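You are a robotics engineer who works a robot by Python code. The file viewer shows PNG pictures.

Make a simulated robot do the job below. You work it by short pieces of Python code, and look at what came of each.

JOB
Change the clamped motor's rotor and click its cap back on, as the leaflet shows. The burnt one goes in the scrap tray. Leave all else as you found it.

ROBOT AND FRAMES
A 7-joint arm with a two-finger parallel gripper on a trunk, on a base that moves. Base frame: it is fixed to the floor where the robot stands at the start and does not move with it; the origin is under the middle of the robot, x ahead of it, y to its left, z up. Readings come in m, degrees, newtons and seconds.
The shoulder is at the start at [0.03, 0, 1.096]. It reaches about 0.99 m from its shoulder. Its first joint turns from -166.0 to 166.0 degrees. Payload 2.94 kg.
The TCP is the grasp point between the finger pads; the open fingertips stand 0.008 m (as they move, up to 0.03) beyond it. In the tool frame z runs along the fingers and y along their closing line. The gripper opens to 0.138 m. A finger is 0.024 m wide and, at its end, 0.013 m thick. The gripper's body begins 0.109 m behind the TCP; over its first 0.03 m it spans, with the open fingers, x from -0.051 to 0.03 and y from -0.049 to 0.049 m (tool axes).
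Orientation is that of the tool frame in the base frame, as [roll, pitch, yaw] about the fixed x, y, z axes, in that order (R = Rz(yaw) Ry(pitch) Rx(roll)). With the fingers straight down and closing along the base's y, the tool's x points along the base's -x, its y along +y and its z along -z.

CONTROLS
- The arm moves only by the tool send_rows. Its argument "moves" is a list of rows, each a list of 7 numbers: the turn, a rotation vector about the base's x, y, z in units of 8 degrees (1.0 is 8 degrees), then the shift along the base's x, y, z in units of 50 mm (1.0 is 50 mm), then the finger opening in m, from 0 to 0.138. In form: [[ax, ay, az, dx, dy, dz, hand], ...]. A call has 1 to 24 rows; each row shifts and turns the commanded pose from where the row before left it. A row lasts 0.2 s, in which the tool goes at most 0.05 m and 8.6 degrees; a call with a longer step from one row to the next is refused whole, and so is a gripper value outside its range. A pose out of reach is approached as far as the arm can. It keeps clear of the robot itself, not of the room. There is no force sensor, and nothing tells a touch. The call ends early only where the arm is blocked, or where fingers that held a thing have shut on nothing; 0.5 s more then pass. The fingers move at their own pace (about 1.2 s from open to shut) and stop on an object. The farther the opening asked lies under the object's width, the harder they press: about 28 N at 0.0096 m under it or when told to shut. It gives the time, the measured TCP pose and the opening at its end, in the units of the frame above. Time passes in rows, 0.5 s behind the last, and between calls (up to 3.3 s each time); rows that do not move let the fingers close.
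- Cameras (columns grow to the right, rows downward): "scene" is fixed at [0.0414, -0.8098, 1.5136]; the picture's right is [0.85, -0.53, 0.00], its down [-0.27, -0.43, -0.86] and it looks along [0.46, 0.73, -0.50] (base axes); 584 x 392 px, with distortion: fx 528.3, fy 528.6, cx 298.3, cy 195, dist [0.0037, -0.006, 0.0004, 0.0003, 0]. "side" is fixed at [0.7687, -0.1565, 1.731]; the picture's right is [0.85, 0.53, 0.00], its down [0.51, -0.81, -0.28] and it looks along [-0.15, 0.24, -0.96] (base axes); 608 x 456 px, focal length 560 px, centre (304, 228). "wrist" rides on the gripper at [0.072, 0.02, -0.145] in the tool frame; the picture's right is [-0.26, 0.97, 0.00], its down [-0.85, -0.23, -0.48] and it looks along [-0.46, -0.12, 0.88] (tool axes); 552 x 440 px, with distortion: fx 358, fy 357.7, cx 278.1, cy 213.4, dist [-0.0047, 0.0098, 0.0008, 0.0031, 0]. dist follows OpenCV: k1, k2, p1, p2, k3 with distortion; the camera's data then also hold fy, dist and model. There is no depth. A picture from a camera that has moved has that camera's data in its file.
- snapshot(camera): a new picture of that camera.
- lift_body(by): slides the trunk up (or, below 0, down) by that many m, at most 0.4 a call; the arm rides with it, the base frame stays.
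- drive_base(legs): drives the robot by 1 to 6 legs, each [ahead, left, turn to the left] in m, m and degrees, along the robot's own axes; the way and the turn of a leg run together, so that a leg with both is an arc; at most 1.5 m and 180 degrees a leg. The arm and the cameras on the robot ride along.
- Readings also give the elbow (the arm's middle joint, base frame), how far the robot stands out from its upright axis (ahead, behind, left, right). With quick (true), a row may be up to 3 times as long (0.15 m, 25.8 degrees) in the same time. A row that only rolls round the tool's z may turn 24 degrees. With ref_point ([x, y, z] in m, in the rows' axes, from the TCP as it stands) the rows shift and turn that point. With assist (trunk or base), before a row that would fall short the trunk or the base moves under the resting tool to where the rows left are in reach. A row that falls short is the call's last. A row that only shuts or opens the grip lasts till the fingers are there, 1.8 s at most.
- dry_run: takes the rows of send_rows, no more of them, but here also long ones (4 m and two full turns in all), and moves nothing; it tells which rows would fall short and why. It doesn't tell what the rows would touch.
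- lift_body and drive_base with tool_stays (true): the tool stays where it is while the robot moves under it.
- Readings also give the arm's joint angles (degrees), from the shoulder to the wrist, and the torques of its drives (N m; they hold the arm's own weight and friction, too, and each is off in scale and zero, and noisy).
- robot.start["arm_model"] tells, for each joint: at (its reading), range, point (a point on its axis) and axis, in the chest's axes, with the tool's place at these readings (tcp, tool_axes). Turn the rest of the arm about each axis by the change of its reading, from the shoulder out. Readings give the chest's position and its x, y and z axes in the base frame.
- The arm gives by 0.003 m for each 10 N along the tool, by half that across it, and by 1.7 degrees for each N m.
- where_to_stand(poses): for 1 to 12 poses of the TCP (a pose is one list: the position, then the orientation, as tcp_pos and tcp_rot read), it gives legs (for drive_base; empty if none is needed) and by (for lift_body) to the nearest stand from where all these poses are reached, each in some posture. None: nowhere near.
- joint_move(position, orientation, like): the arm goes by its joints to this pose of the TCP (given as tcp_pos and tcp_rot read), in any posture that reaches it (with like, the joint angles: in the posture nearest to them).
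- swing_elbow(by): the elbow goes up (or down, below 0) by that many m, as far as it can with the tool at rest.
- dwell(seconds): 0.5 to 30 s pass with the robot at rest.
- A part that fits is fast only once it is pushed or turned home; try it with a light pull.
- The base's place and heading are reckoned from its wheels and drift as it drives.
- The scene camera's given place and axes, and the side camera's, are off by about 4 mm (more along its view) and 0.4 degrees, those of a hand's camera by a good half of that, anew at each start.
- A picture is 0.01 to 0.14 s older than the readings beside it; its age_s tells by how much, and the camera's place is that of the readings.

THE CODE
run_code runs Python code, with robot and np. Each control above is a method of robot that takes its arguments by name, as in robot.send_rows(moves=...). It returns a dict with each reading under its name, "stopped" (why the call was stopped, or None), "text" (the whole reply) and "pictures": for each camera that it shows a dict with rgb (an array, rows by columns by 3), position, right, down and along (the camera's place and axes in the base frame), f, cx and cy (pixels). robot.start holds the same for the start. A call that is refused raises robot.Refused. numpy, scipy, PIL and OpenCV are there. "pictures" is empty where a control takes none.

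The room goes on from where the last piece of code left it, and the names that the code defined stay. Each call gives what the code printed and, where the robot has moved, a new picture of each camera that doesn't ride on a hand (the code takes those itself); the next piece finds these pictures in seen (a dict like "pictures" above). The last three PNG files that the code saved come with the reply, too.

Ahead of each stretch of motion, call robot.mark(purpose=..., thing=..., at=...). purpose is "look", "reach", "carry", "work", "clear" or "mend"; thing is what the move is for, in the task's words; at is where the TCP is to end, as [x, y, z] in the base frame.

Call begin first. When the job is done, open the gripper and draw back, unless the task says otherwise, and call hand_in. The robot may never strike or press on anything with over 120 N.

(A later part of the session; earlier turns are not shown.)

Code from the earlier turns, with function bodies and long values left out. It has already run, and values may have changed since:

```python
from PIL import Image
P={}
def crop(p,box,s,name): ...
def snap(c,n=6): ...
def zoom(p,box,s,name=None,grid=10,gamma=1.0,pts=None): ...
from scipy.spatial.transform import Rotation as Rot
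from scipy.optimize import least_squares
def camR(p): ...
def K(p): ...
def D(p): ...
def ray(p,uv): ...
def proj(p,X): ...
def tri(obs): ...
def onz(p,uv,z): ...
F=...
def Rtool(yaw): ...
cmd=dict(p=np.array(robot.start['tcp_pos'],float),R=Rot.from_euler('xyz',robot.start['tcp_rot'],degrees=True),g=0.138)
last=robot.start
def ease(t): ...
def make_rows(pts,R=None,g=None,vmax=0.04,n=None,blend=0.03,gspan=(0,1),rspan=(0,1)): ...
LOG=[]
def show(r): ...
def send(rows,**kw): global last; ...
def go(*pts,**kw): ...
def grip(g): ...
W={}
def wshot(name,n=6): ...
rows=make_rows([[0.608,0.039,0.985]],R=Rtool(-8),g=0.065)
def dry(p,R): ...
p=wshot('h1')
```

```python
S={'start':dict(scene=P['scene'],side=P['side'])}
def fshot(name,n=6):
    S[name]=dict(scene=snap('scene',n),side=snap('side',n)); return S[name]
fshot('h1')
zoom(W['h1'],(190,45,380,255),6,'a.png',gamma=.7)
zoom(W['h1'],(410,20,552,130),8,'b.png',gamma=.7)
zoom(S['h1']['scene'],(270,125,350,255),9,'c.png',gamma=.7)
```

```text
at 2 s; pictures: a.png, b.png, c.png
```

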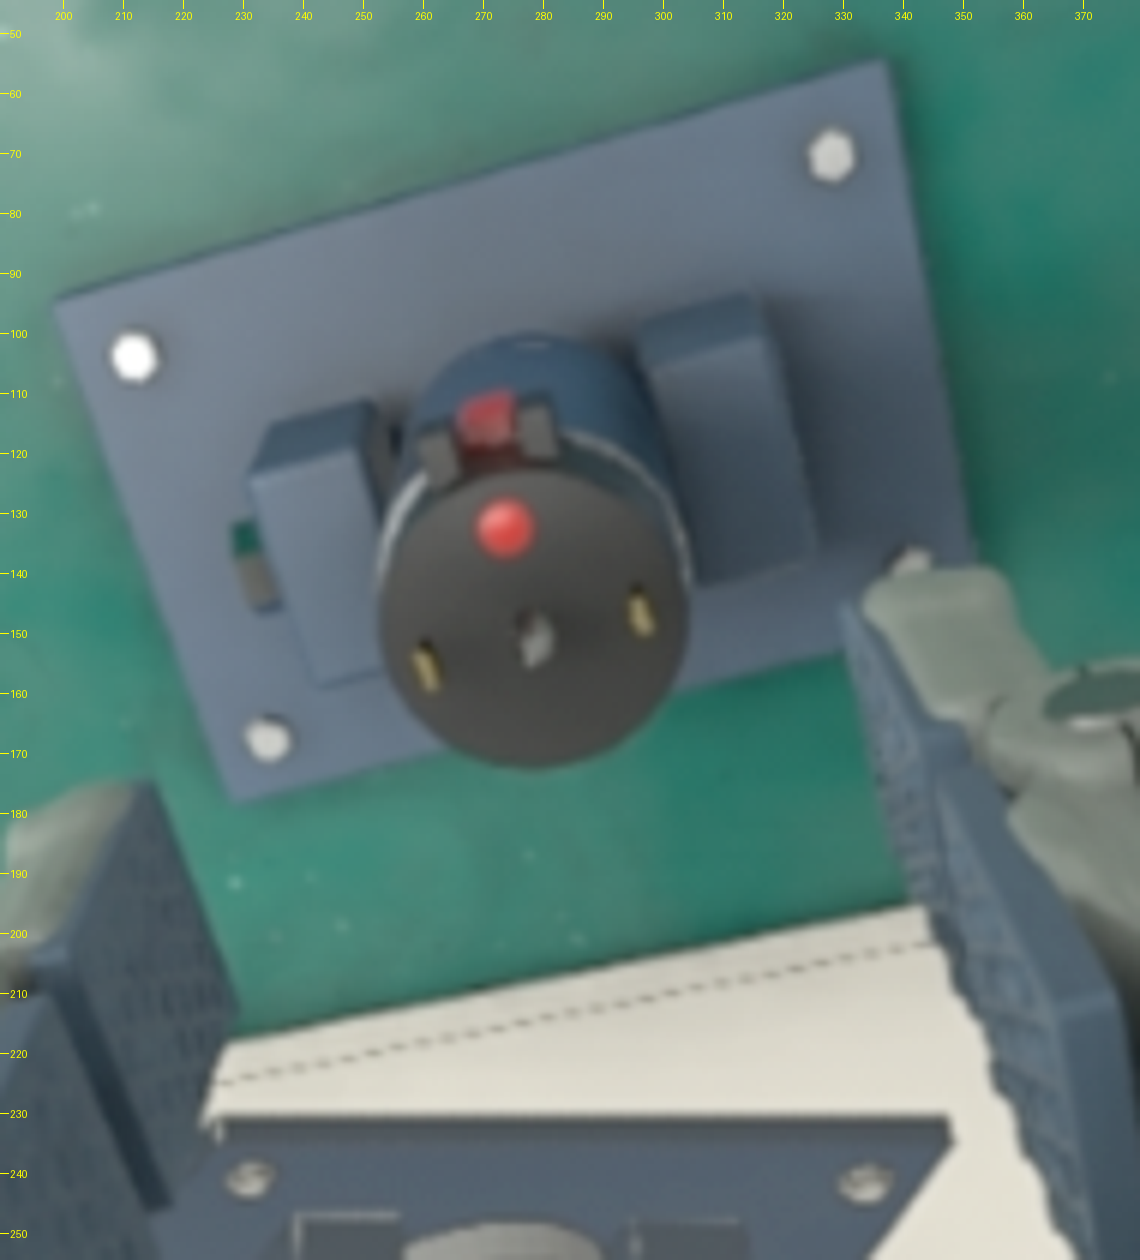

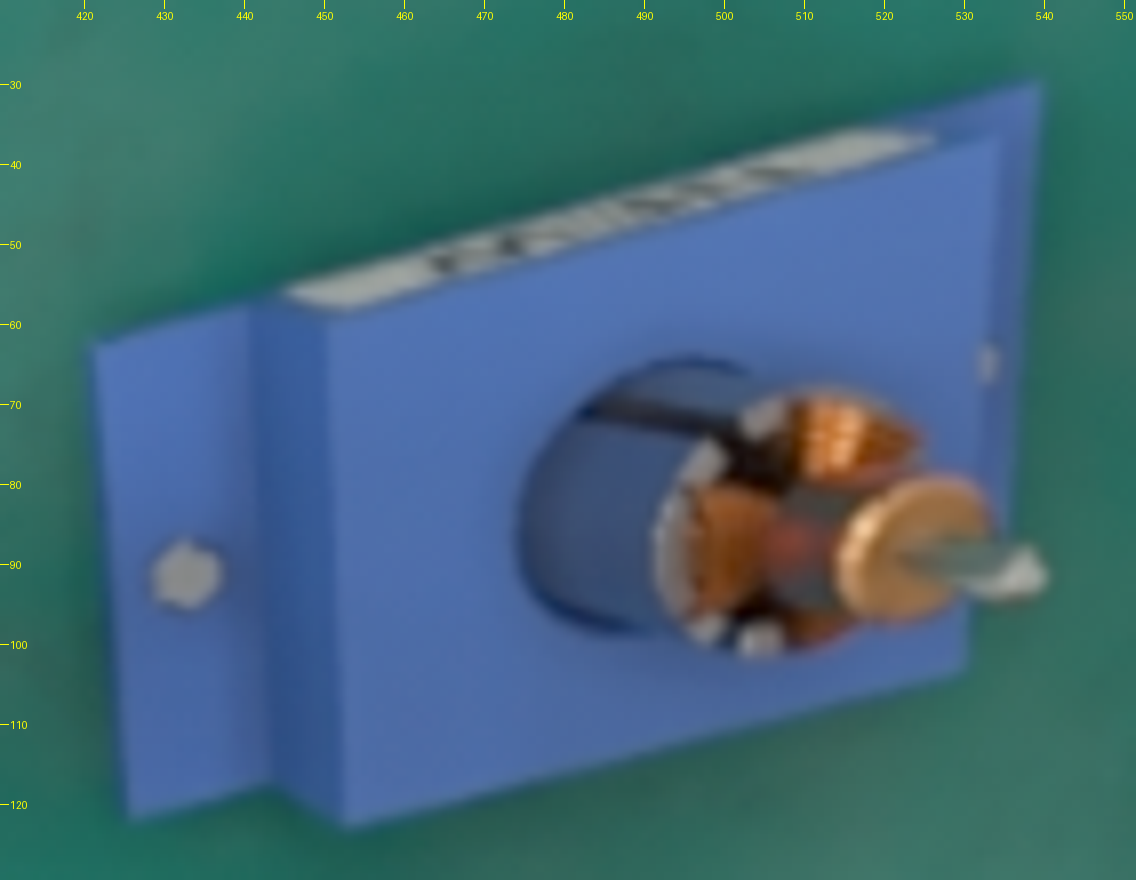

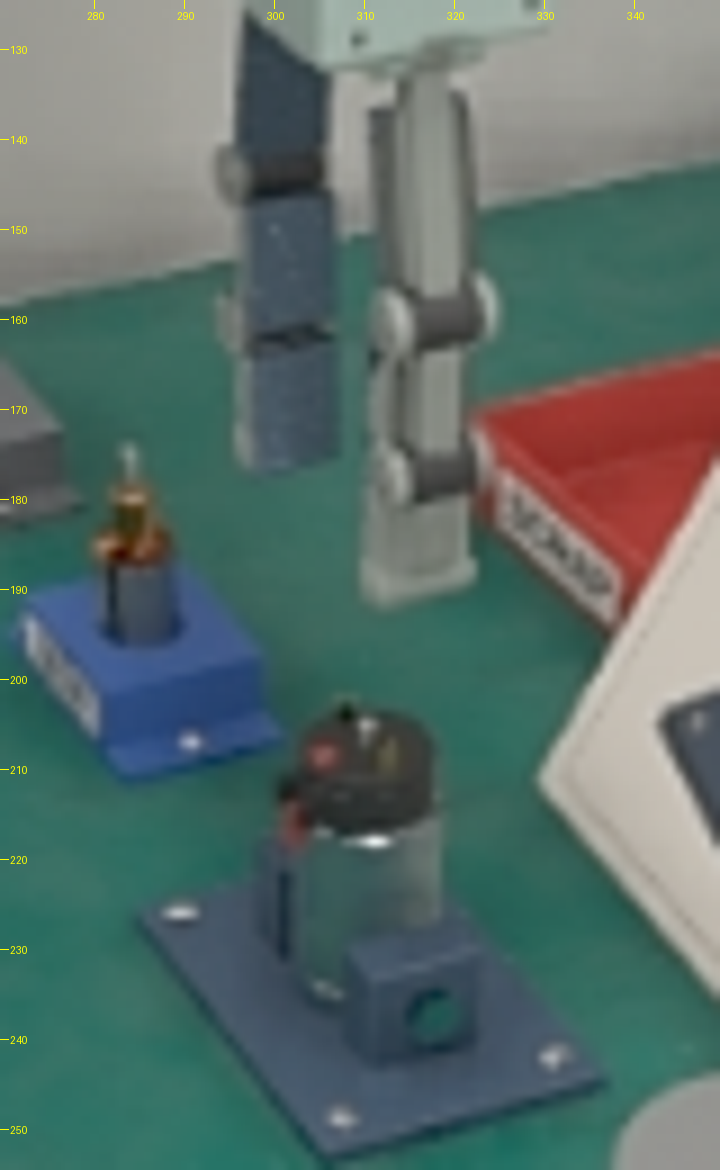

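```python
def toolR(p): return Rot.from_euler('xyz',p['rot'],degrees=True).as_matrix()
for k,p in W.items():
    Rt=toolR(p); print(k,Rt.T@(p['position']-p['tcp']),'\n',(Rt.T@camR(p)).T)
OBS={k:{('start' if c=='wrist' else c):uv for c,uv in v.items()} for k,v in F.items()}
for k,uv in dict(A=(328.1,70.3),C=(211.8,103.8),D=(234.1,167.9),mtip=(278.9,152.6),dot=(273.6,132.5),ntip=(537.8,91.2),b1=(432.8,91.3)).items(): OBS[k]['h1']=uv
OBS['ntip']['side']=(356.1,155.5); OBS['b1']['side']=(341.1,188.9); OBS['b2']['side']=(368.1,158.1); OBS['g1']['side']=(393.1,129.8)
OBS['bc1']=dict(start=(306.3,255.7),h1=(450.3,59.2),side=(333.6,173.6),scene=(281,201.5))
OBS['bc2']=dict(start=(309.3,288),h1=(452.3,123.2),side=(355.8,191.2),scene=(298.5,197))
OBS['bc3']=dict(start=(356,283.6),h1=(530.3,103.5),side=(377.5,166))
OBS['bc4']=dict(start=(355.2,251.5),h1=(534.5,36.3),side=(355.4,149.3),scene=(272,190.8))
OBS['pA']=dict(start=(240.6,238.8),h1=(337.3,54),side=(293,201.7),scene=(284.3,226))
OBS['pC']=dict(h1=(198.3,94.7),side=(248,253),scene=(305.7,253.3))
OBS['pD']=dict(h1=(228.2,178.3),side=(283.3,282.2),scene=(337,244.5),start=(165.3,296.3))
FING=[('start','start',1,-1,(132,210)),('start','start',-1,-1,(152.5,248.5)),('start','start',1,1,(424.5,136)),('start','start',-1,1,(428,184.5)),
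('h1','h1',1,-1,(214.8,174.3)),('h1','h1',-1,-1,(229.3,212.5)),('h1','h1',1,1,(329.5,145.3)),
('h1','scene',1,1,(297.3,177)),('h1','scene',-1,1,(307.3,175.3))]
Rm0=Rot.from_matrix([toolR(p).T@camR(p) for p in W.values()]).mean().as_matrix()
def adj(p,dr,dt):
    q=dict(p); R=camR(p); q['position']=p['position']+R@dt; R=R@Rot.from_rotvec(dr).as_matrix()
    q['right'],q['down'],q['along']=R.T; return q
LEVEL=[['A','B','C','D'],['pA','pC','pD'],['bc1','bc2','bc3','bc4','gh'],['b1','b2','g1']]
def BA(verbose=True):
    names=list(OBS); shots=sorted({c for v in OBS.values() for c in v if c in W}|{f[0] for f in FING}); fs=sorted({f[0] for f in FING})
    X0=[tri([((W[c] if c in W else P[c]),uv) for c,uv in OBS[k].items()])[0] for k in names]
    def unpack(x):
        i=18; cams={'scene':adj(P['scene'],x[0:3],x[3:6]),'side':adj(P['side'],x[6:9],x[9:12])}; tools={}
        for s in shots:
            p=W[s]; dR=Rot.from_rotvec(x[i:i+3]).as_matrix(); dt=x[i+3:i+6]; i+=6
            q=dict(p); q['position']=p['tcp']+dt+dR@(p['position']-p['tcp']); q['right'],q['down'],q['along']=(dR@camR(p)).T
            cams[s]=adj(q,x[12:15],x[15:18]); tools[s]=(p['tcp']+dt,dR@camR(p)@Rm0.T)
        zt=dict(zip(fs,x[i:i+len(fs)])); i+=len(fs); hw,dg=x[i:i+2]; i+=2
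        return cams,tools,zt,hw,dg,dict(zip(names,x[i:].reshape(-1,3)))
    def res(x,pr=False):
        cams,tools,zt,hw,dg,X=unpack(x); r=[]
        d=np.radians
        r+=list(x[0:12]/np.array([d(.4)]*3+[.004,.004,.007]+[d(.4)]*3+[.004,.004,.007])); r+=list(x[12:18]/np.array([d(.25)]*3+[.0025,.0025,.004]))
        r+=list(x[18:18+6*len(shots)]/np.array(([d(.08)]*3+[.0003]*3)*len(shots)))
        for k in names:
            for c,uv in OBS[k].items():
                e=proj(cams[c],X[k])[0]-uv; r+=list(e/.4)
                if pr and np.abs(e).max()>.6: print(k,c,e)
        for s,c,sx,sy,uv in FING:
            t,R=tools[s]; e=proj(cams[c],t+R@np.array([sx*hw,sy*(W[s]['g']+dg)/2,zt[s]]))[0]-uv; r+=list(e/.7)
            if pr: print('f',s,c,sx,sy,e)
        for g in LEVEL:
            z=np.array([X[k][2] for k in g]); r+=list((z-z.mean())/.0002)
        r+=[(zt['start']-.008)/.001,(hw-.012)/.001,dg/.001]
        return np.array(r)
    x0=np.r_[np.zeros(18+6*len(shots)),[.02]*len(fs),.012,0,np.ravel(X0)]
    sol=least_squares(res,x0,x_scale=.001,loss='soft_l1'); x=sol.x
    out=unpack(x)
    if verbose:
        res(x,True); print('cost',sol.cost,'mount',np.degrees(x[12:15]),x[15:18],'zt',out[2],'hw,dg',out[3:5])
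        print('scene',np.degrees(x[:3]),x[3:6],'side',np.degrees(x[6:9]),x[9:12])
        for j,s in enumerate(shots): print(s,np.degrees(x[18+6*j:21+6*j]),x[21+6*j:24+6*j])
        for k,v in out[5].items(): print(k,v)
    return x,out
xs,(C,TL,ZT,hw,dg,X)=BA()
```

```text
start [ 0.0737  0.0183 -0.1443] 
 [[-0.2634  0.9647  0.0025]
 [-0.8493 -0.2307 -0.4749]
 [-0.4576 -0.1272  0.88  ]]
h1 [ 0.072   0.0194 -0.145 ] 
 [[-0.2628  0.9649  0.0038]
 [-0.8489 -0.2293 -0.4762]
 [-0.4586 -0.1283  0.8793]]
f start start 1 -1 [1.6325 0.0033]
f start start -1 -1 [ 1.1399 -0.0671]
f start start 1 1 [0.3957 1.3692]
f start start -1 1 [0.2673 0.009 ]
f h1 h1 1 -1 [-2.0494 -0.315 ]
f h1 h1 -1 -1 [-1.8702  0.1229]
f h1 h1 1 1 [-1.4133 -0.7786]
f h1 scene 1 1 [ 0.3091 -0.2305]
f h1 scene -1 1 [-0.356  -0.5422]
cost 24.986805214496844 mount [-0.2917  0.4964 -0.1213] [0.0008 0.0011 0.0011] zt {'h1': np.float64(0.024039986018309232), 'start': np.float64(0.008060927809190002)} hw,dg (np.float64(0.011550747011401623), np.float64(-0.00011390655342951344))
scene [-0.193   0.0105 -0.1863] [ 0.0023 -0.0008 -0.0008] side [-0.1316 -0.0629 -0.2284] [-0.     -0.0002  0.0001]
h1 [-0.0211  0.0341 -0.0073] [-0.0002 -0.0001 -0.0001]
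start [ 0.0201 -0.0763  0.0331] [0.0002 0.0001 0.0001]
A [0.5905 0.0926 0.8081]
B [0.6501 0.0844 0.8081]
C [ 0.577  -0.0066  0.8081]
D [ 0.6365 -0.0149  0.8081]
mtip [0.6134 0.0388 0.8874]
dot [0.6014 0.0403 0.8802]
ntip [0.6419 0.2046 0.8822]
b1 [0.6411 0.1684 0.8052]
b2 [0.6519 0.2444 0.8052]
g1 [0.6615 0.3172 0.8052]
gh [0.6671 0.3554 0.8227]
bc1 [0.6171 0.1798 0.8226]
bc2 [0.6673 0.1727 0.8227]
bc3 [0.6756 0.2329 0.8227]
bc4 [0.6257 0.2394 0.8227]
pA [0.5824 0.1038 0.8043]
pC [ 0.5665 -0.0147  0.8042]
pD [ 0.6452 -0.0256  0.8043]
at 2 s; pictures: none, as the robot has not moved
```

```python
def circ(c,r,z,n=60,R=np.eye(3)):
    a=np.linspace(0,2*np.pi,n,endpoint=False); return np.c_[c[0]+r*np.cos(a),c[1]+r*np.sin(a),np.full(n,z)]
M=np.mean([X[k] for k in 'ABCD'],0); print(M,np.degrees(np.arctan2(*(X['C']+X['D']-X['A']-X['B'])[:2]*[1,-1])))
pts=np.vstack([circ(M,.0175,.8795),circ(M,.0185,.8675)])
ims=[zoom(W['h1'],(245,100,315,180),9,gamma=.6,pts=proj(C['h1'],pts)),zoom(W['start'],(165,270,220,330),12,gamma=.6,pts=proj(C['start'],pts))]
def hcat(ims,name):
    o=Image.new('RGB',(sum(i.width for i in ims),max(i.height for i in ims)));x=0
    for i in ims:o.paste(i,(x,0));x+=i.width
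    o.save(name)
hcat(ims,'a.png')
hcat([zoom(P['scene'],(295,195,325,230),20,gamma=.6,pts=proj(C['scene'],pts)),zoom(P['side'],(268,212,305,250),19,gamma=.6,pts=proj(C['side'],pts))],'b.png')
hcat([zoom(W['h1'],(245,280,310,350),10,gamma=.6),zoom(W['h1'],(35,270,100,340),10,gamma=.6)],'c.png')
```

```text
[0.6135 0.0389 0.8081] -7.783727098174899
at 2 s; pictures: a.png, b.png, c.png
```

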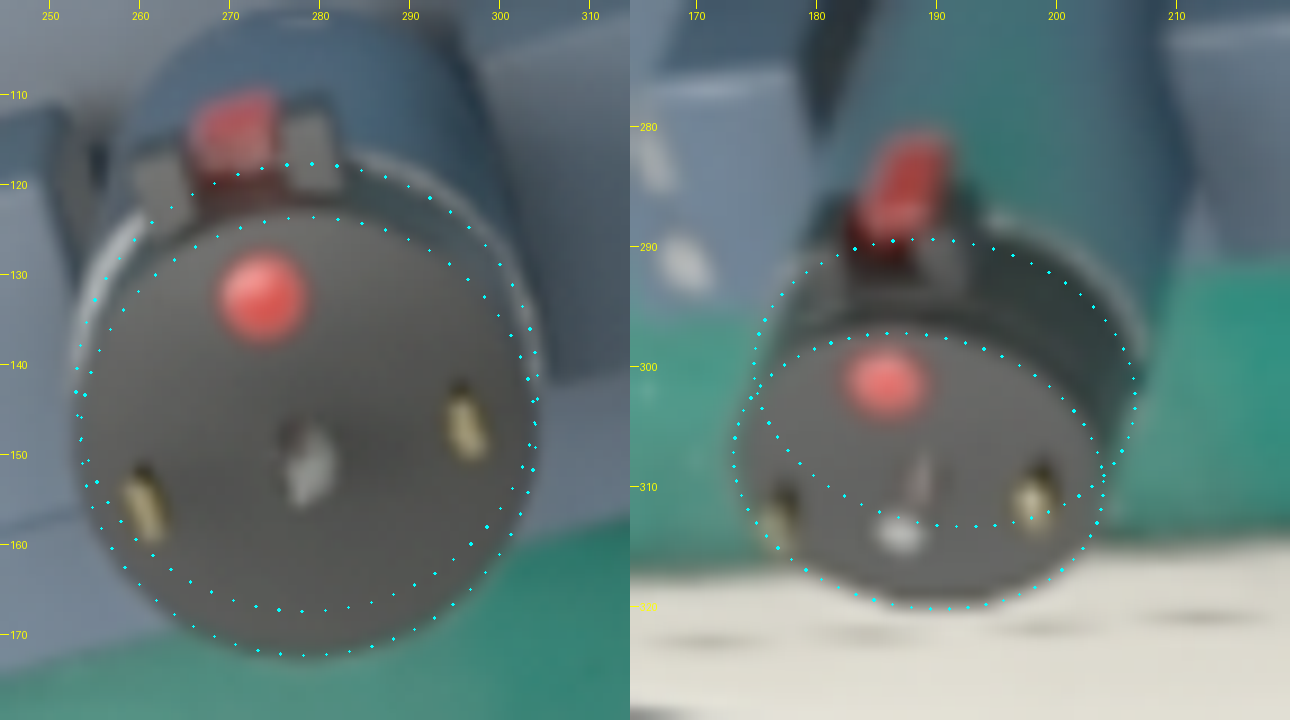

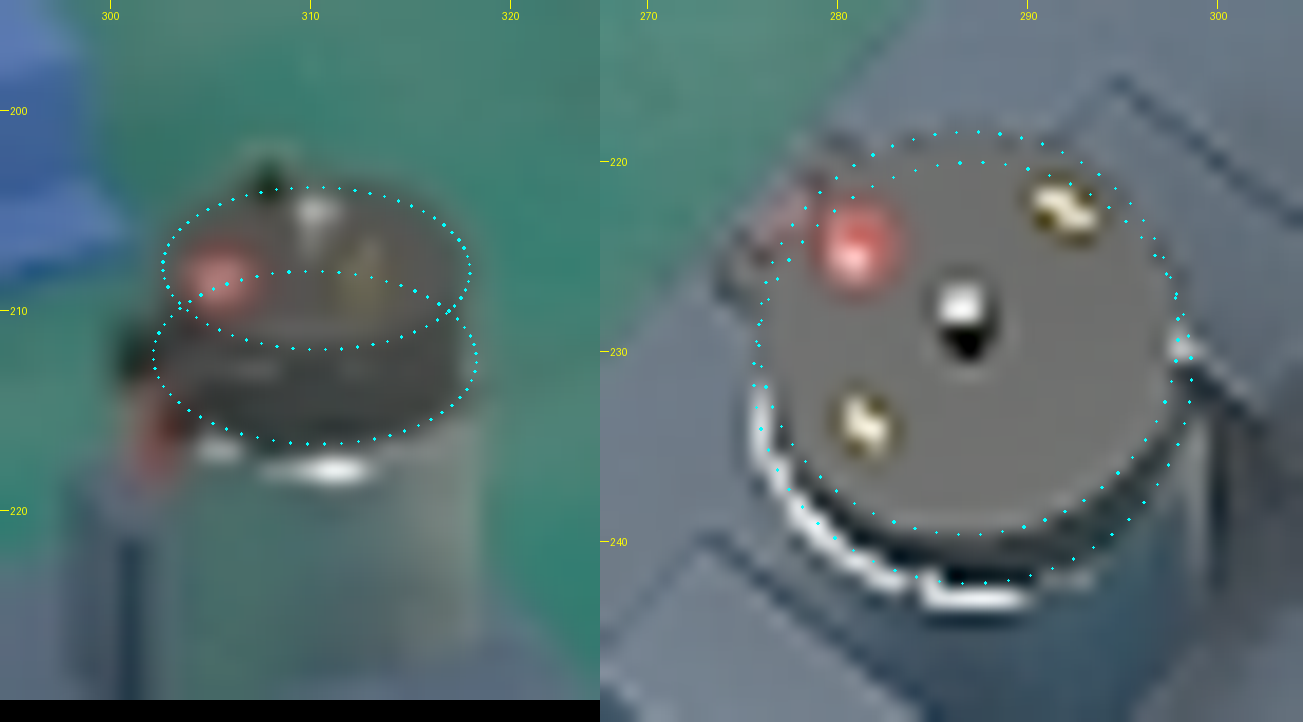

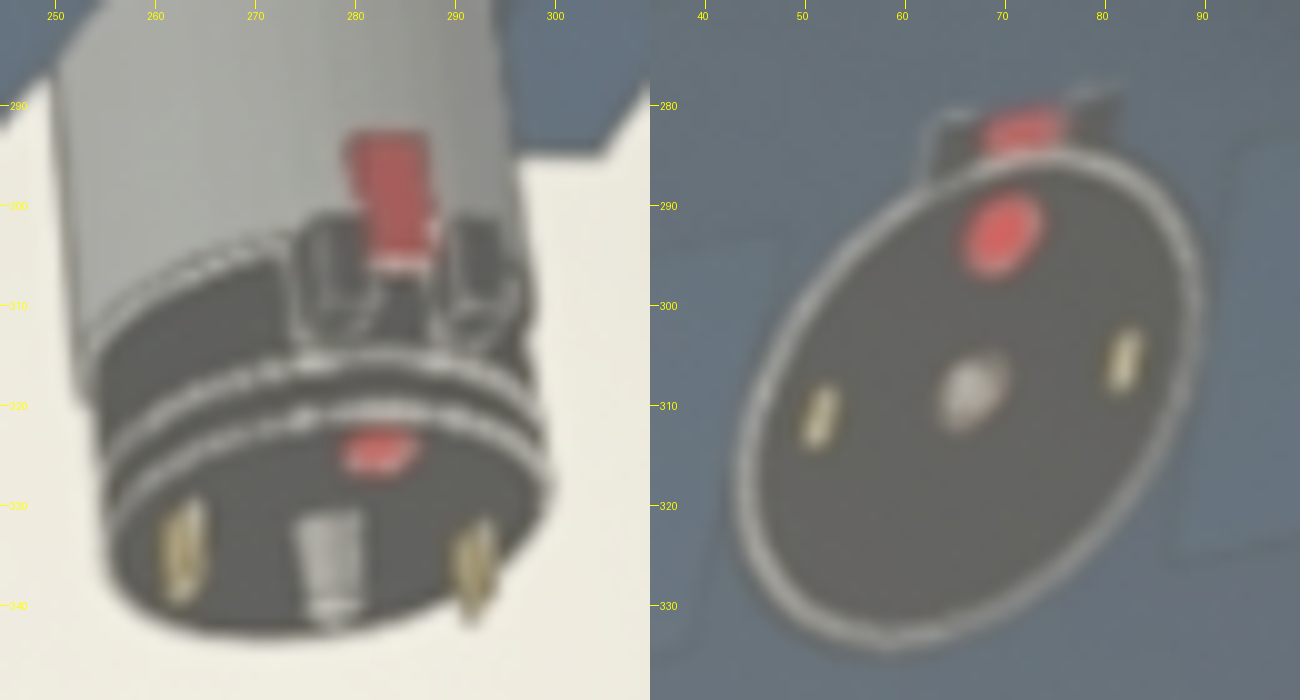

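```python
robot.mark(purpose='reach',thing="motor's cap",at=[0.6135,0.039,0.897])
go([0.6145,0.0389,0.914],R=Rtool(-7.8),g=0.048,n=5)
p=wshot('h2'); fshot('h2')
Rt=toolR(p); print(Rt.T@(p['position']-p['tcp']),'\n',(Rt.T@camR(p)).T)
for k,q in W.items(): print(k,Rot.from_matrix(camR(q)@Rm0.T).as_euler('xyz',degrees=True),q['rot'])
zoom(p,(160,90,400,300),5,'a.png',gamma=.7)
zoom(S['h2']['scene'],(280,160,345,255),11,'b.png',gamma=.7)
zoom(p,(0,0,552,440),2,'c.png',grid=50,gamma=.8)
```

```text
t 3.9 stop None tcp [0.6137, 0.038, 0.9097] [179.9, -0.1, 172.0] g 0.0476 | cmd [0.6145 0.0389 0.914 ] err [-0.0008 -0.0009 -0.0043]
  q [-3.1, 42.7, 0.8, 79.0, -0.5, 58.3, 12.1] tq [-0.16, -22.5, 0.65, -7.08, 0.03, -0.08, 0.04] chest [0.0007, 0.0008, 1.0969]
[ 0.0735  0.018  -0.1467] 
 [[-0.2648  0.9643 -0.0015]
 [-0.8478 -0.2335 -0.4761]
 [-0.4595 -0.1248  0.8794]]
start [ 179.9526   -0.0323 -179.9204] [-180.     0.  -179.9]
h1 [179.7475   0.2324 172.0203] [179.7   0.2 172. ]
h2 [179.6536   0.0051 171.9006] [179.9  -0.1 172. ]
at 4 s; pictures: scene, side, a.png, b.png, c.png
```

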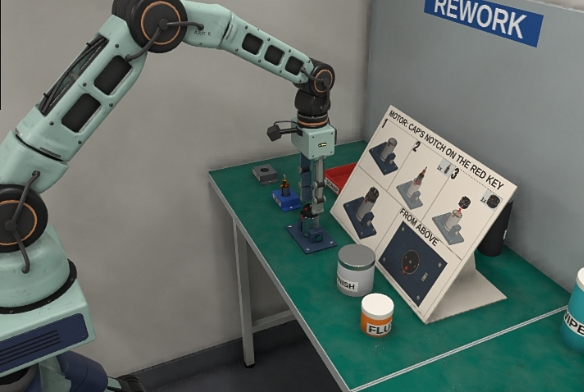

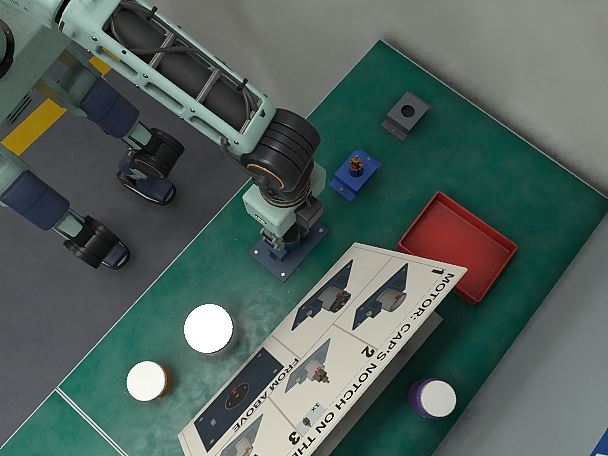

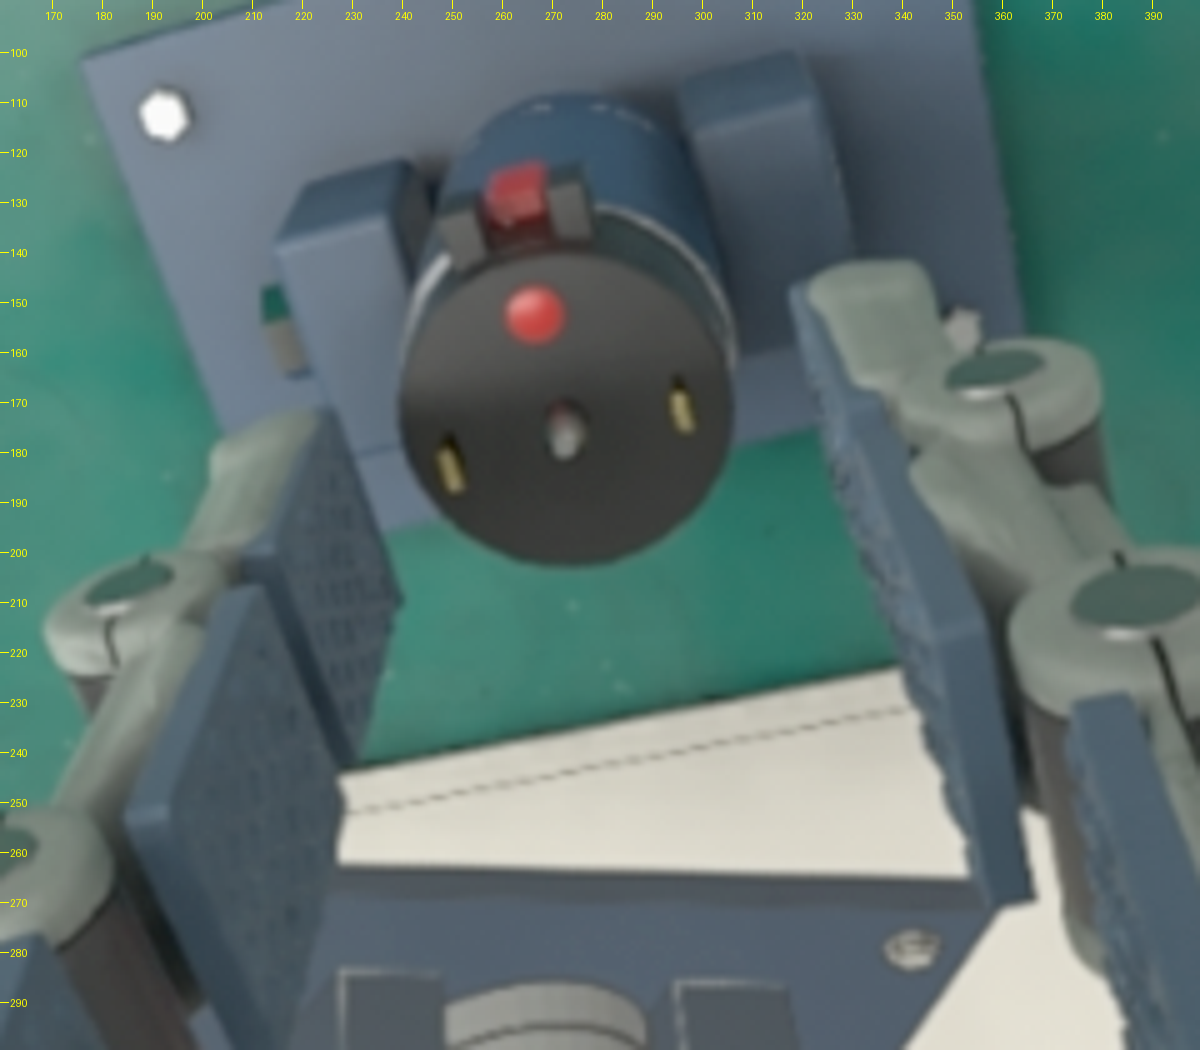

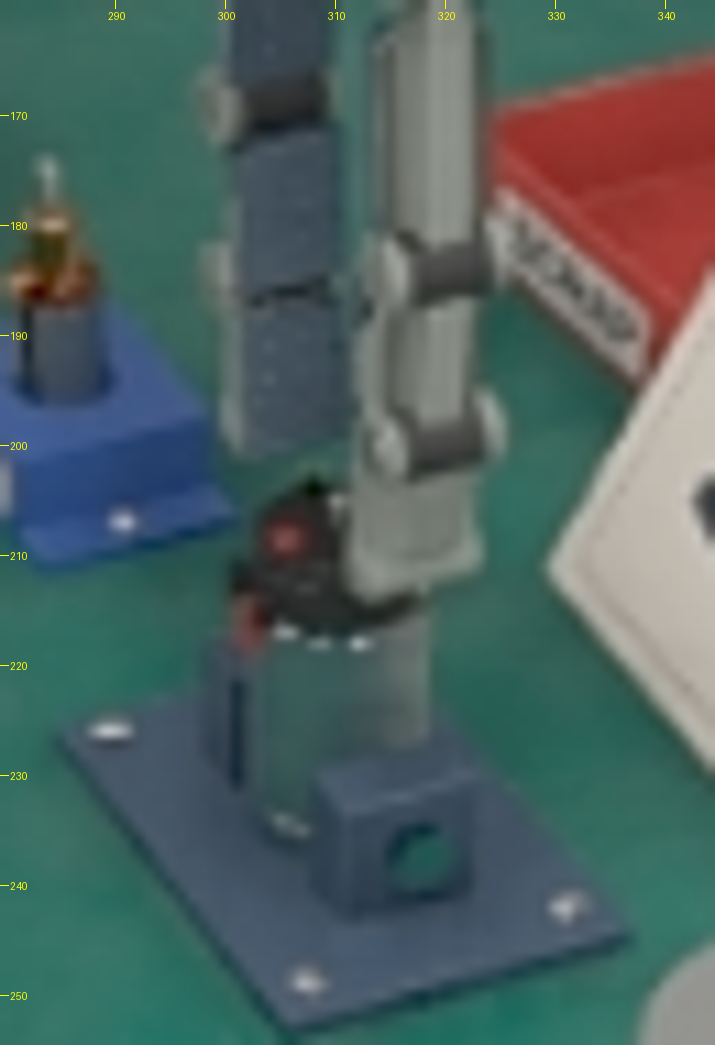

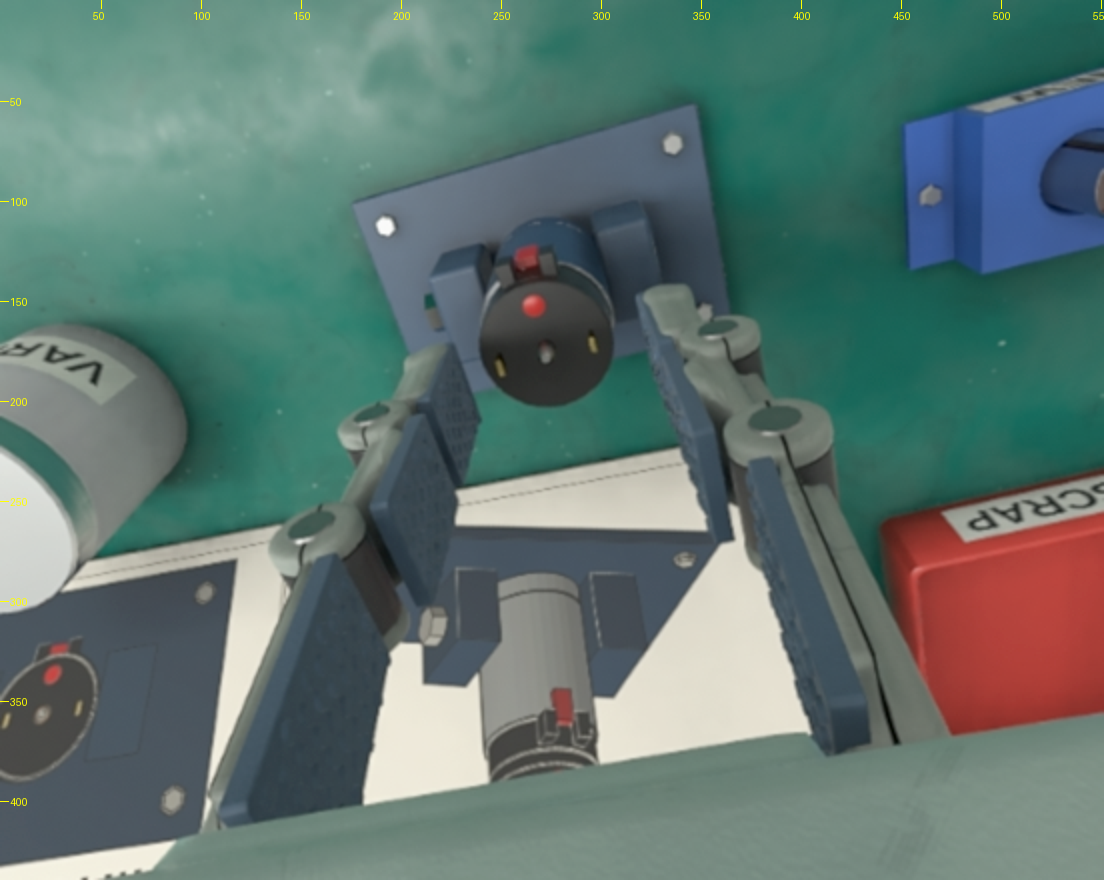

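```python
for k,uv in dict(A=(335.8,71.4),C=(192.2,112.5),mtip=(272.6,178),dot=(266.4,152.4),b1=(464.8,97),pC=(175.3,101),pA=(347.3,51.2),bc2=(290*2-89.5,136.5)).items(): OBS[k]['h2']=uv
FING+=[('h2','h2',1,-1,(225,171.2)),('h2','h2',-1,-1,(240,209.8)),('h2','h2',1,1,(317.3,147.2)),('h2','scene',1,1,(301.6,201)),('h2','scene',-1,1,(311.5,199.3))]
def tcp_cam(p):
    R=camR(p)@Rm0.T; return p['position']-R@np.array([.0725,.0195,-.145])
for k,q in W.items(): q['tcpr']=q['tcp']; q['tcp']=tcp_cam(q); print(k,q['tcp'],q['tcpr'],q['cmd']['p'])
xs,(C,TL,ZT,hw,dg,X)=BA()
M=np.mean([X[k] for k in 'ABCD'],0); print(M, TL['h2'][0])
am=robot.start['arm_model']
def fk(r):
    T=np.eye(4)
    for j in range(7):
        R=Rot.from_rotvec(np.array(am['axis'][j])*np.radians(r['joint angles'][j]-am['at'][j])).as_matrix(); pt=np.array(am['point'][j])
        A=np.eye(4);A[:3,:3]=R;A[:3,3]=pt-R@pt; T=T@A
    return (T@np.r_[am['tcp'],1])[:3]+r['chest position']
for c,r in LOG: print(fk(r))
```

```text
start [0.4281 0.1912 1.0405] [0.4294 0.1923 1.0413] [0.4294 0.1923 1.0413]
h1 [0.6069 0.039  0.9739] [0.6063 0.0393 0.9739] [0.608 0.039 0.975]
h2 [0.6128 0.0371 0.9115] [0.6137 0.038  0.9097] [0.6145 0.0389 0.914 ]
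mtip h1 [-0.6445 -0.4885]
f start start 1 -1 [-0.0658 -0.3258]
f start start -1 -1 [-0.1399  0.1739]
f start start 1 1 [-0.0723  0.127 ]
f start start -1 1 [ 0.1871 -0.2635]
f h1 h1 1 -1 [-0.0425  0.0283]
f h1 h1 -1 -1 [0.0813 0.3279]
f h1 h1 1 1 [-0.2612 -0.4083]
f h1 scene 1 1 [0.5902 0.1823]
f h1 scene -1 1 [ 0.0516 -0.2022]
f h2 h2 1 -1 [ 0.7774 -0.0867]
f h2 h2 -1 -1 [-0.1786  0.0469]
f h2 h2 1 1 [0.0373 0.3568]
f h2 scene 1 1 [0.2695 0.3567]
f h2 scene -1 1 [-0.4282 -0.0993]
cost 26.442864501879015 mount [-0.0762  0.0571 -0.1112] [0.0013 0.0007 0.0013] zt {'h1': np.float64(0.02781855071146525), 'h2': np.float64(0.028387659899367743), 'start': np.float64(0.007964178756604694)} hw,dg (np.float64(0.011725536257026398), np.float64(0.0006311603754345179))
scene [-0.2919  0.0017  0.0104] [ 0.0016  0.0003 -0.0008] side [-0.195  -0.2805 -0.0312] [-0.0002 -0.0003  0.0007]
h1 [-0.0586  0.0218 -0.0179] [-0.0015 -0.0012 -0.0002]
h2 [-0.0071  0.0216  0.0516] [0.0004 0.0003 0.0001]
start [ 0.0857 -0.0348 -0.0174] [0.     0.0001 0.0001]
A [0.5876 0.0903 0.8068]
B [0.6471 0.0818 0.8067]
C [ 0.5738 -0.009   0.8067]
D [ 0.6332 -0.0175  0.8068]
mtip [0.6105 0.0366 0.8859]
dot [0.5986 0.0382 0.8789]
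ntip [0.6397 0.2025 0.8804]
b1 [0.6384 0.1659 0.8034]
b2 [0.6493 0.2418 0.8034]
g1 [0.6591 0.3144 0.8033]
gh [0.6647 0.3525 0.8209]
bc1 [0.6145 0.1776 0.8208]
bc2 [0.6647 0.1703 0.8209]
bc3 [0.6731 0.2302 0.8209]
bc4 [0.6233 0.237  0.8209]
pA [0.5796 0.1015 0.8029]
pC [ 0.5629 -0.017   0.8029]
pD [ 0.6419 -0.0283  0.8029]
[0.6104 0.0364 0.8068] [0.6132 0.0375 0.9116]
[0.6075 0.0384 0.9742]
[0.6146 0.0382 0.9115]
at 4 s; pictures: none, as the robot has not moved
```

```python
import inspect
def prep(p,r):
    # fuse the three noisy position readings; keep the camera rigid on the tool
    p['tcpr']=np.array(r['tcp_pos']); p['tcpc']=p.get('tcpc',tcp_cam(p)); p['tcpf']=fk(r)
    t=(p['tcpr']+p['tcpc']+p['tcpf'])/3
    R=Rot.from_matrix([camR(p)@Rm0.T,toolR(p)]).mean().as_matrix()
    p['tcp']=t; p['position']=t+R@np.array([.0725,.0195,-.145]); p['right'],p['down'],p['along']=(R@Rm0).T
prep(W['start'],robot.start); prep(W['h1'],LOG[0][1]); prep(W['h2'],LOG[1][1])
def wshot(name,n=6):
    p=snap('wrist',n); p['rot']=np.array(last['tcp_rot']); p['g']=last['grip_width']; p['cmd']=dict(cmd); prep(p,last); W[name]=p; print(name,'fused tcp',p['tcp'],'err',p['tcp']-cmd['p']); return p
def BA(verbose=True):
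    names=list(OBS); shots=sorted({c for v in OBS.values() for c in v if c in W}|{f[0] for f in FING}); fs=sorted({f[0] for f in FING})
    X0=[tri([((W[c] if c in W else P[c]),uv) for c,uv in OBS[k].items()])[0] for k in names]
    def unpack(x):
        i=18; cams={'scene':adj(P['scene'],x[0:3],x[3:6]),'side':adj(P['side'],x[6:9],x[9:12])}; tools={}
        for s in shots:
            p=W[s]; dR=Rot.from_rotvec(x[i:i+3]).as_matrix(); dt=x[i+3:i+6]; i+=6
            q=dict(p); q['position']=p['tcp']+dt+dR@(p['position']-p['tcp']); q['right'],q['down'],q['along']=(dR@camR(p)).T
            cams[s]=adj(q,x[12:15],x[15:18]); tools[s]=(p['tcp']+dt,dR@camR(p)@Rm0.T)
        zt=dict(zip(fs,x[i:i+len(fs)])); i+=len(fs); hw,dg=x[i:i+2]; i+=2
        return cams,tools,zt,hw,dg,dict(zip(names,x[i:].reshape(-1,3)))
    def res(x,pr=False):
        cams,tools,zt,hw,dg,X=unpack(x); r=[]
        d=np.radians
        r+=list(x[0:12]/np.array([d(.3)]*3+[.003,.003,.005]+[d(.3)]*3+[.003,.003,.005])); r+=list(x[12:18]/np.array([d(.2)]*3+[.002,.002,.003]))
        r+=list(x[18:18+6*len(shots)]/np.array(([d(.1)]*3+[.0006]*3)*len(shots)))
        for k in names:
            for c,uv in OBS[k].items():
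                e=proj(cams[c],X[k])[0]-uv; r+=list(e/.35)
                if pr and np.abs(e).max()>.6: print(k,c,e)
        for s,c,sx,sy,uv in FING:
            t,R=tools[s]; e=proj(cams[c],t+R@np.array([sx*hw,sy*(W[s]['g']+dg)/2,zt[s]]))[0]-uv; r+=list(e/.5)
            if pr and np.abs(e).max()>.6: print('f',s,c,sx,sy,e)
        for g in LEVEL:
            z=np.array([X[k][2] for k in g]); r+=list((z-z.mean())/.0002)
        r+=[(zt['start']-.008)/.001,(hw-.012)/.001,dg/.001]
        return np.array(r)
    x0=np.r_[np.zeros(18+6*len(shots)),[.025]*len(fs),.012,0,np.ravel(X0)]
    sol=least_squares(res,x0,x_scale=.001,loss='soft_l1',f_scale=2); x=sol.x
    out=unpack(x)
    if verbose:
        res(x,True); print('cost',sol.cost,'mount',np.degrees(x[12:15]),x[15:18],'zt',out[2],'hw,dg',out[3:5])
        print('scene',np.degrees(x[:3]),x[3:6],'side',np.degrees(x[6:9]),x[9:12])
        for j,s in enumerate(shots): print(s,np.degrees(x[18+6*j:21+6*j]),x[21+6*j:24+6*j],out[1][s][0],Rot.from_matrix(out[1][s][1]).as_euler('xyz',degrees=True))
        for k,v in out[5].items(): print(k,v)
    return x,out
xs,(C,TL,ZT,hw,dg,X)=BA()
M=np.mean([X[k] for k in 'ABCD'],0); print(M,np.degrees(np.arctan2(*(X['A']+X['B']-X['C']-X['D'])[:2])))
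t,R=TL['h2']; print('tips',t+R@[0,0,ZT['h2']])
```

```text
f h1 scene 1 1 [0.6191 0.2466]
f h2 h2 1 -1 [ 0.7432 -0.0666]
cost 25.665905019736087 mount [-0.0241  0.1111 -0.0686] [0.0012 0.0009 0.0011] zt {'h1': np.float64(0.02790146786979627), 'h2': np.float64(0.028503328571795647), 'start': np.float64(0.007954140908599921)} hw,dg (np.float64(0.011730052046575774), np.float64(0.0007477028096583206))
scene [-0.2673  0.0147  0.0485] [ 0.0017  0.0005 -0.0008] side [-0.1653 -0.2099 -0.0019] [-0.0002  0.0001 -0.0002]
h1 [-0.0588 -0.0143 -0.0131] [-0.0006 -0.0007 -0.0006] [0.6062 0.0382 0.9734] [179.7799   0.2386 171.9972]
h2 [0.0082 0.0319 0.0294] [0.0006 0.0005 0.0006] [0.6143 0.0383 0.9115] [179.7732  -0.0801 171.9798]
start [ 0.1007  0.009  -0.0362] [-0.      0.0002  0.    ] [0.429  0.1921 1.0411] [ 179.8756   -0.025  -179.9463]
A [0.5885 0.0911 0.8063]
B [0.6481 0.0826 0.8063]
C [ 0.5747 -0.0083  0.8063]
D [ 0.6341 -0.0168  0.8063]
mtip [0.6115 0.0373 0.8857]
dot [0.5996 0.0388 0.8786]
ntip [0.6407 0.2033 0.8803]
b1 [0.6394 0.1668 0.803 ]
b2 [0.6505 0.2429 0.803 ]
g1 [0.6603 0.3157 0.8029]
gh [0.666  0.3539 0.8205]
bc1 [0.6156 0.1785 0.8205]
bc2 [0.6657 0.1712 0.8206]
bc3 [0.6742 0.2312 0.8206]
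bc4 [0.6244 0.2381 0.8205]
pA [0.5805 0.1023 0.8025]
pC [ 0.5638 -0.0164  0.8024]
pD [ 0.6428 -0.0277  0.8025]
[0.6114 0.0371 0.8063] 7.981074464962249
tips [0.6143 0.0384 0.883 ]
at 4 s; pictures: none, as the robot has not moved
```

```python
robot.mark(purpose='reach',thing="motor's cap",at=[0.6114,0.0372,0.896])
go(cmd['p']+[-0.0029,-0.0012,-0.0155],n=3)
p=wshot('h3')
# automatic localisation of the hand camera from the screw heads
def blob(p,uv,r=8):
    g=p['rgb'].astype(float); a=g[...,0]
    u,v=uv
    for it in range(3):
        x0,y0=int(round(u)),int(round(v)); Y,Xx=np.mgrid[y0-r:y0+r+1,x0-r:x0+r+1]; w=a[Y,Xx]
        ring=np.hypot(Xx-u,Y-v); bg=np.median(w[ring>r-1]); fg=np.median(w[ring<2.5])
        m=np.clip((w-bg-.35*(fg-bg))/(.3*(fg-bg)),0,1)*(ring<r); u=(m*Xx).sum()/m.sum(); v=(m*Y).sum()/m.sum()
    return (float(u),float(v))
def wcam(p): return adj(p,xs[12:15],xs[15:18])
def locate(p,obs,pr=True):
    def mk(x):
        dR=Rot.from_rotvec(x[:3]).as_matrix(); q=dict(p); q['position']=p['tcp']+x[3:]+dR@(p['position']-p['tcp']); q['right'],q['down'],q['along']=(dR@camR(p)).T
        q['Rt']=dR@camR(p)@Rm0.T; q['t']=p['tcp']+x[3:]; return wcam(q)
    def res(x):
        q=mk(x); return np.r_[x[:3]/np.radians(.1),x[3:]/.0006,np.ravel([(proj(q,X[k])[0]-uv)/.35 for k,uv in obs.items()])]
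    s=least_squares(res,np.zeros(6),x_scale=.001,loss='soft_l1'); q=mk(s.x)
    if pr: print('located',q['t'],Rot.from_matrix(q['Rt']).as_euler('xyz',degrees=True),'res px',np.round(s.fun[6:]*.35,2))
    return q
def auto(p,ks): return {k:blob(p,proj(wcam(p),X[k])[0]) for k in ks}
for s in ['h1','h2']: print(auto(W[s],['A','C','b1']))
o=auto(p,['A','C','b1']); print(o); q=locate(p,o); print('tips',q['t']+q['Rt']@[0,0,.029])
zoom(p,(160,90,400,300),5,'a.png',gamma=.7,pts=proj(q,np.vstack([circ(M,.0178,.878),X['mtip'],X['dot']])))
fshot('h3'); zoom(S['h3']['scene'],(280,160,345,255),11,'b.png',gamma=.7)
```

```text
t 4.8 stop None tcp [0.6097, 0.0388, 0.8956] [179.9, 0.0, 172.0] g 0.0476 | cmd [0.6116 0.0377 0.8985] err [-0.0019  0.0011 -0.0029]
  q [-3.2, 43.2, 0.8, 80.7, -0.6, 56.0, 12.2] tq [-0.25, -22.41, 0.66, -7.08, 0.04, -0.09, -0.01] chest [0.0006, 0.0008, 1.0969]
h3 fused tcp [0.6102 0.0391 0.8962] err [-0.0014  0.0014 -0.0023]
{'A': (328.1563407728793, 70.4618524101923), 'C': (211.79642632571787, 104.04359673024523), 'b1': (432.77616161616163, 91.51890331890331)}
{'A': (335.91189312138886, 71.62205547857461), 'C': (192.18885559360731, 112.75954266552512), 'b1': (464.4721352165948, 97.40677264937061)}
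{'A': (340.04645470571074, 80.69274961636505), 'C': (189.19340277777778, 123.51354166666667), 'b1': (475.4402918126576, 107.48446994702007)}
located [0.6103 0.0391 0.8963] [179.8003   0.089  172.0049] res px [ 0.07  0.14 -0.1  -0.06  0.02 -0.06]
tips [0.6103 0.0392 0.8673]
at 5 s; pictures: scene, side, a.png, b.png
```

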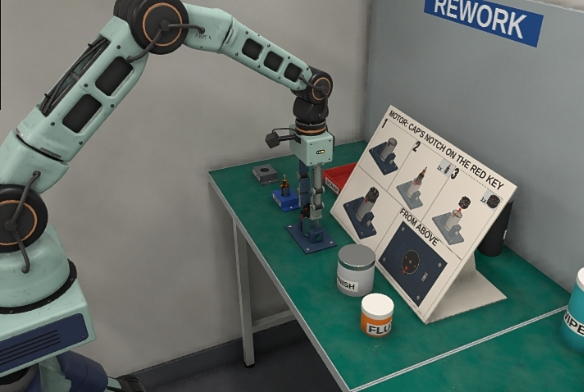

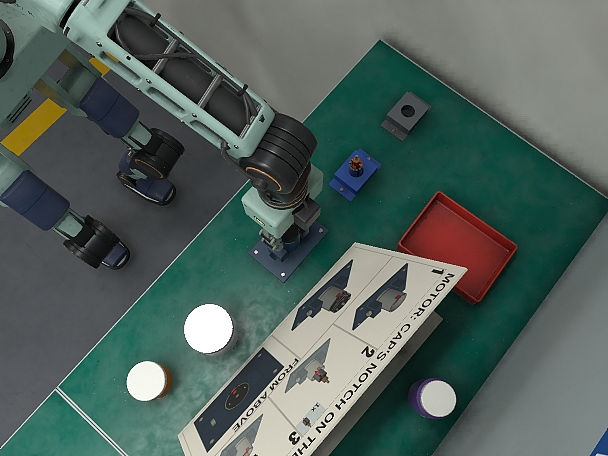

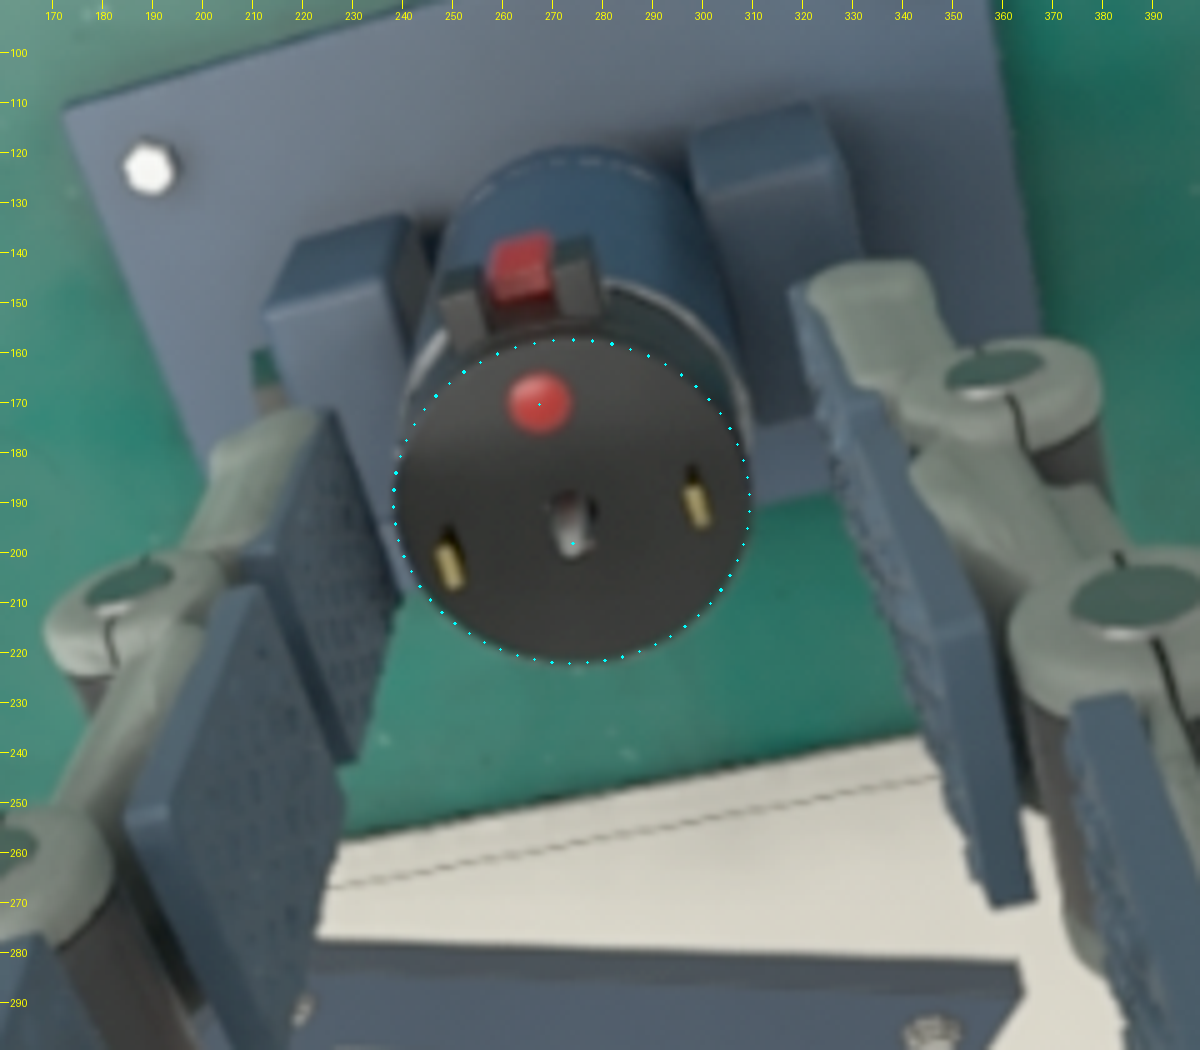

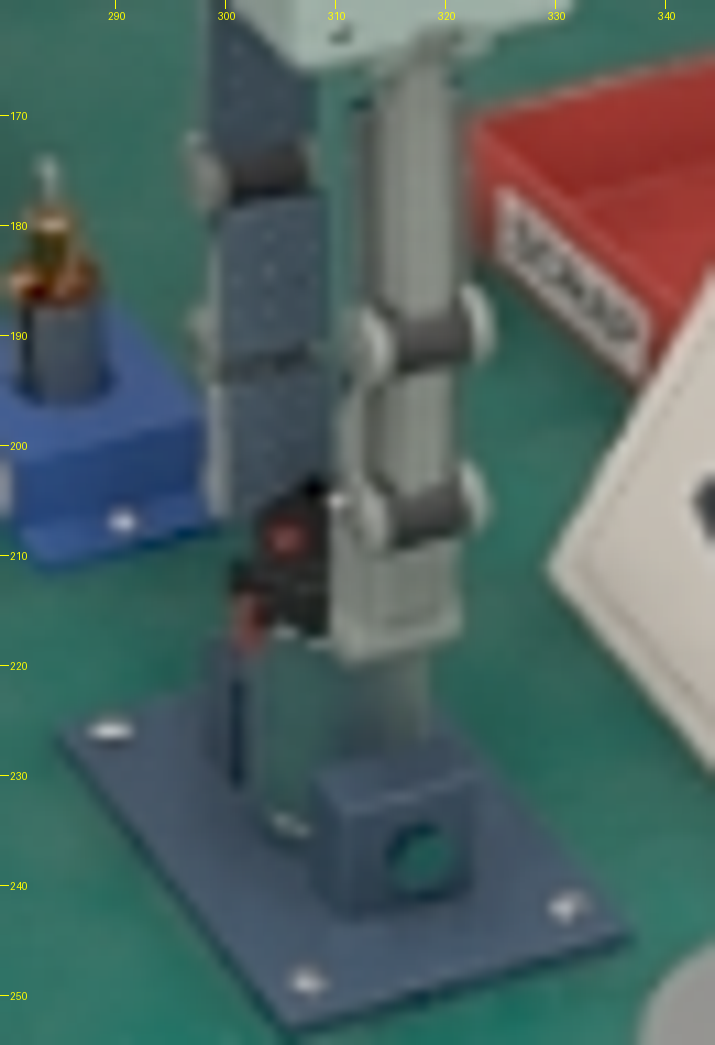

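```python
go(cmd['p']+[0.001,-0.0019,0],g=0.040,n=2)
p=wshot('h4'); q=locate(p,auto(p,['A','C','b1'])); print('tips',q['t']+q['Rt']@[0,0,.029],M)
zoom(p,(190,110,370,260),6,'a.png',gamma=.7)
```

```text
t 5.4 stop None tcp [0.6102, 0.0361, 0.8981] [179.9, 0.0, 172.0] g 0.0395 | cmd [0.6126 0.0358 0.8985] err [-0.0024  0.0003 -0.0004]
  q [-2.9, 43.2, 0.8, 80.5, -0.5, 56.2, 11.8] tq [-0.2, -22.2, 0.83, -7.51, 0.01, 0.12, 0.0] chest [0.0006, 0.0007, 1.0969]
h4 fused tcp [0.6109 0.0359 0.8978] err [-0.0017  0.0001 -0.0007]
located [0.6104 0.0365 0.8972] [179.7963   0.0262 172.015 ] res px [-0.18  0.05  0.26 -0.11  0.02 -0.1 ]
tips [0.6104 0.0366 0.8682] [0.6114 0.0371 0.8063]
at 5 s; pictures: scene, side, a.png
```

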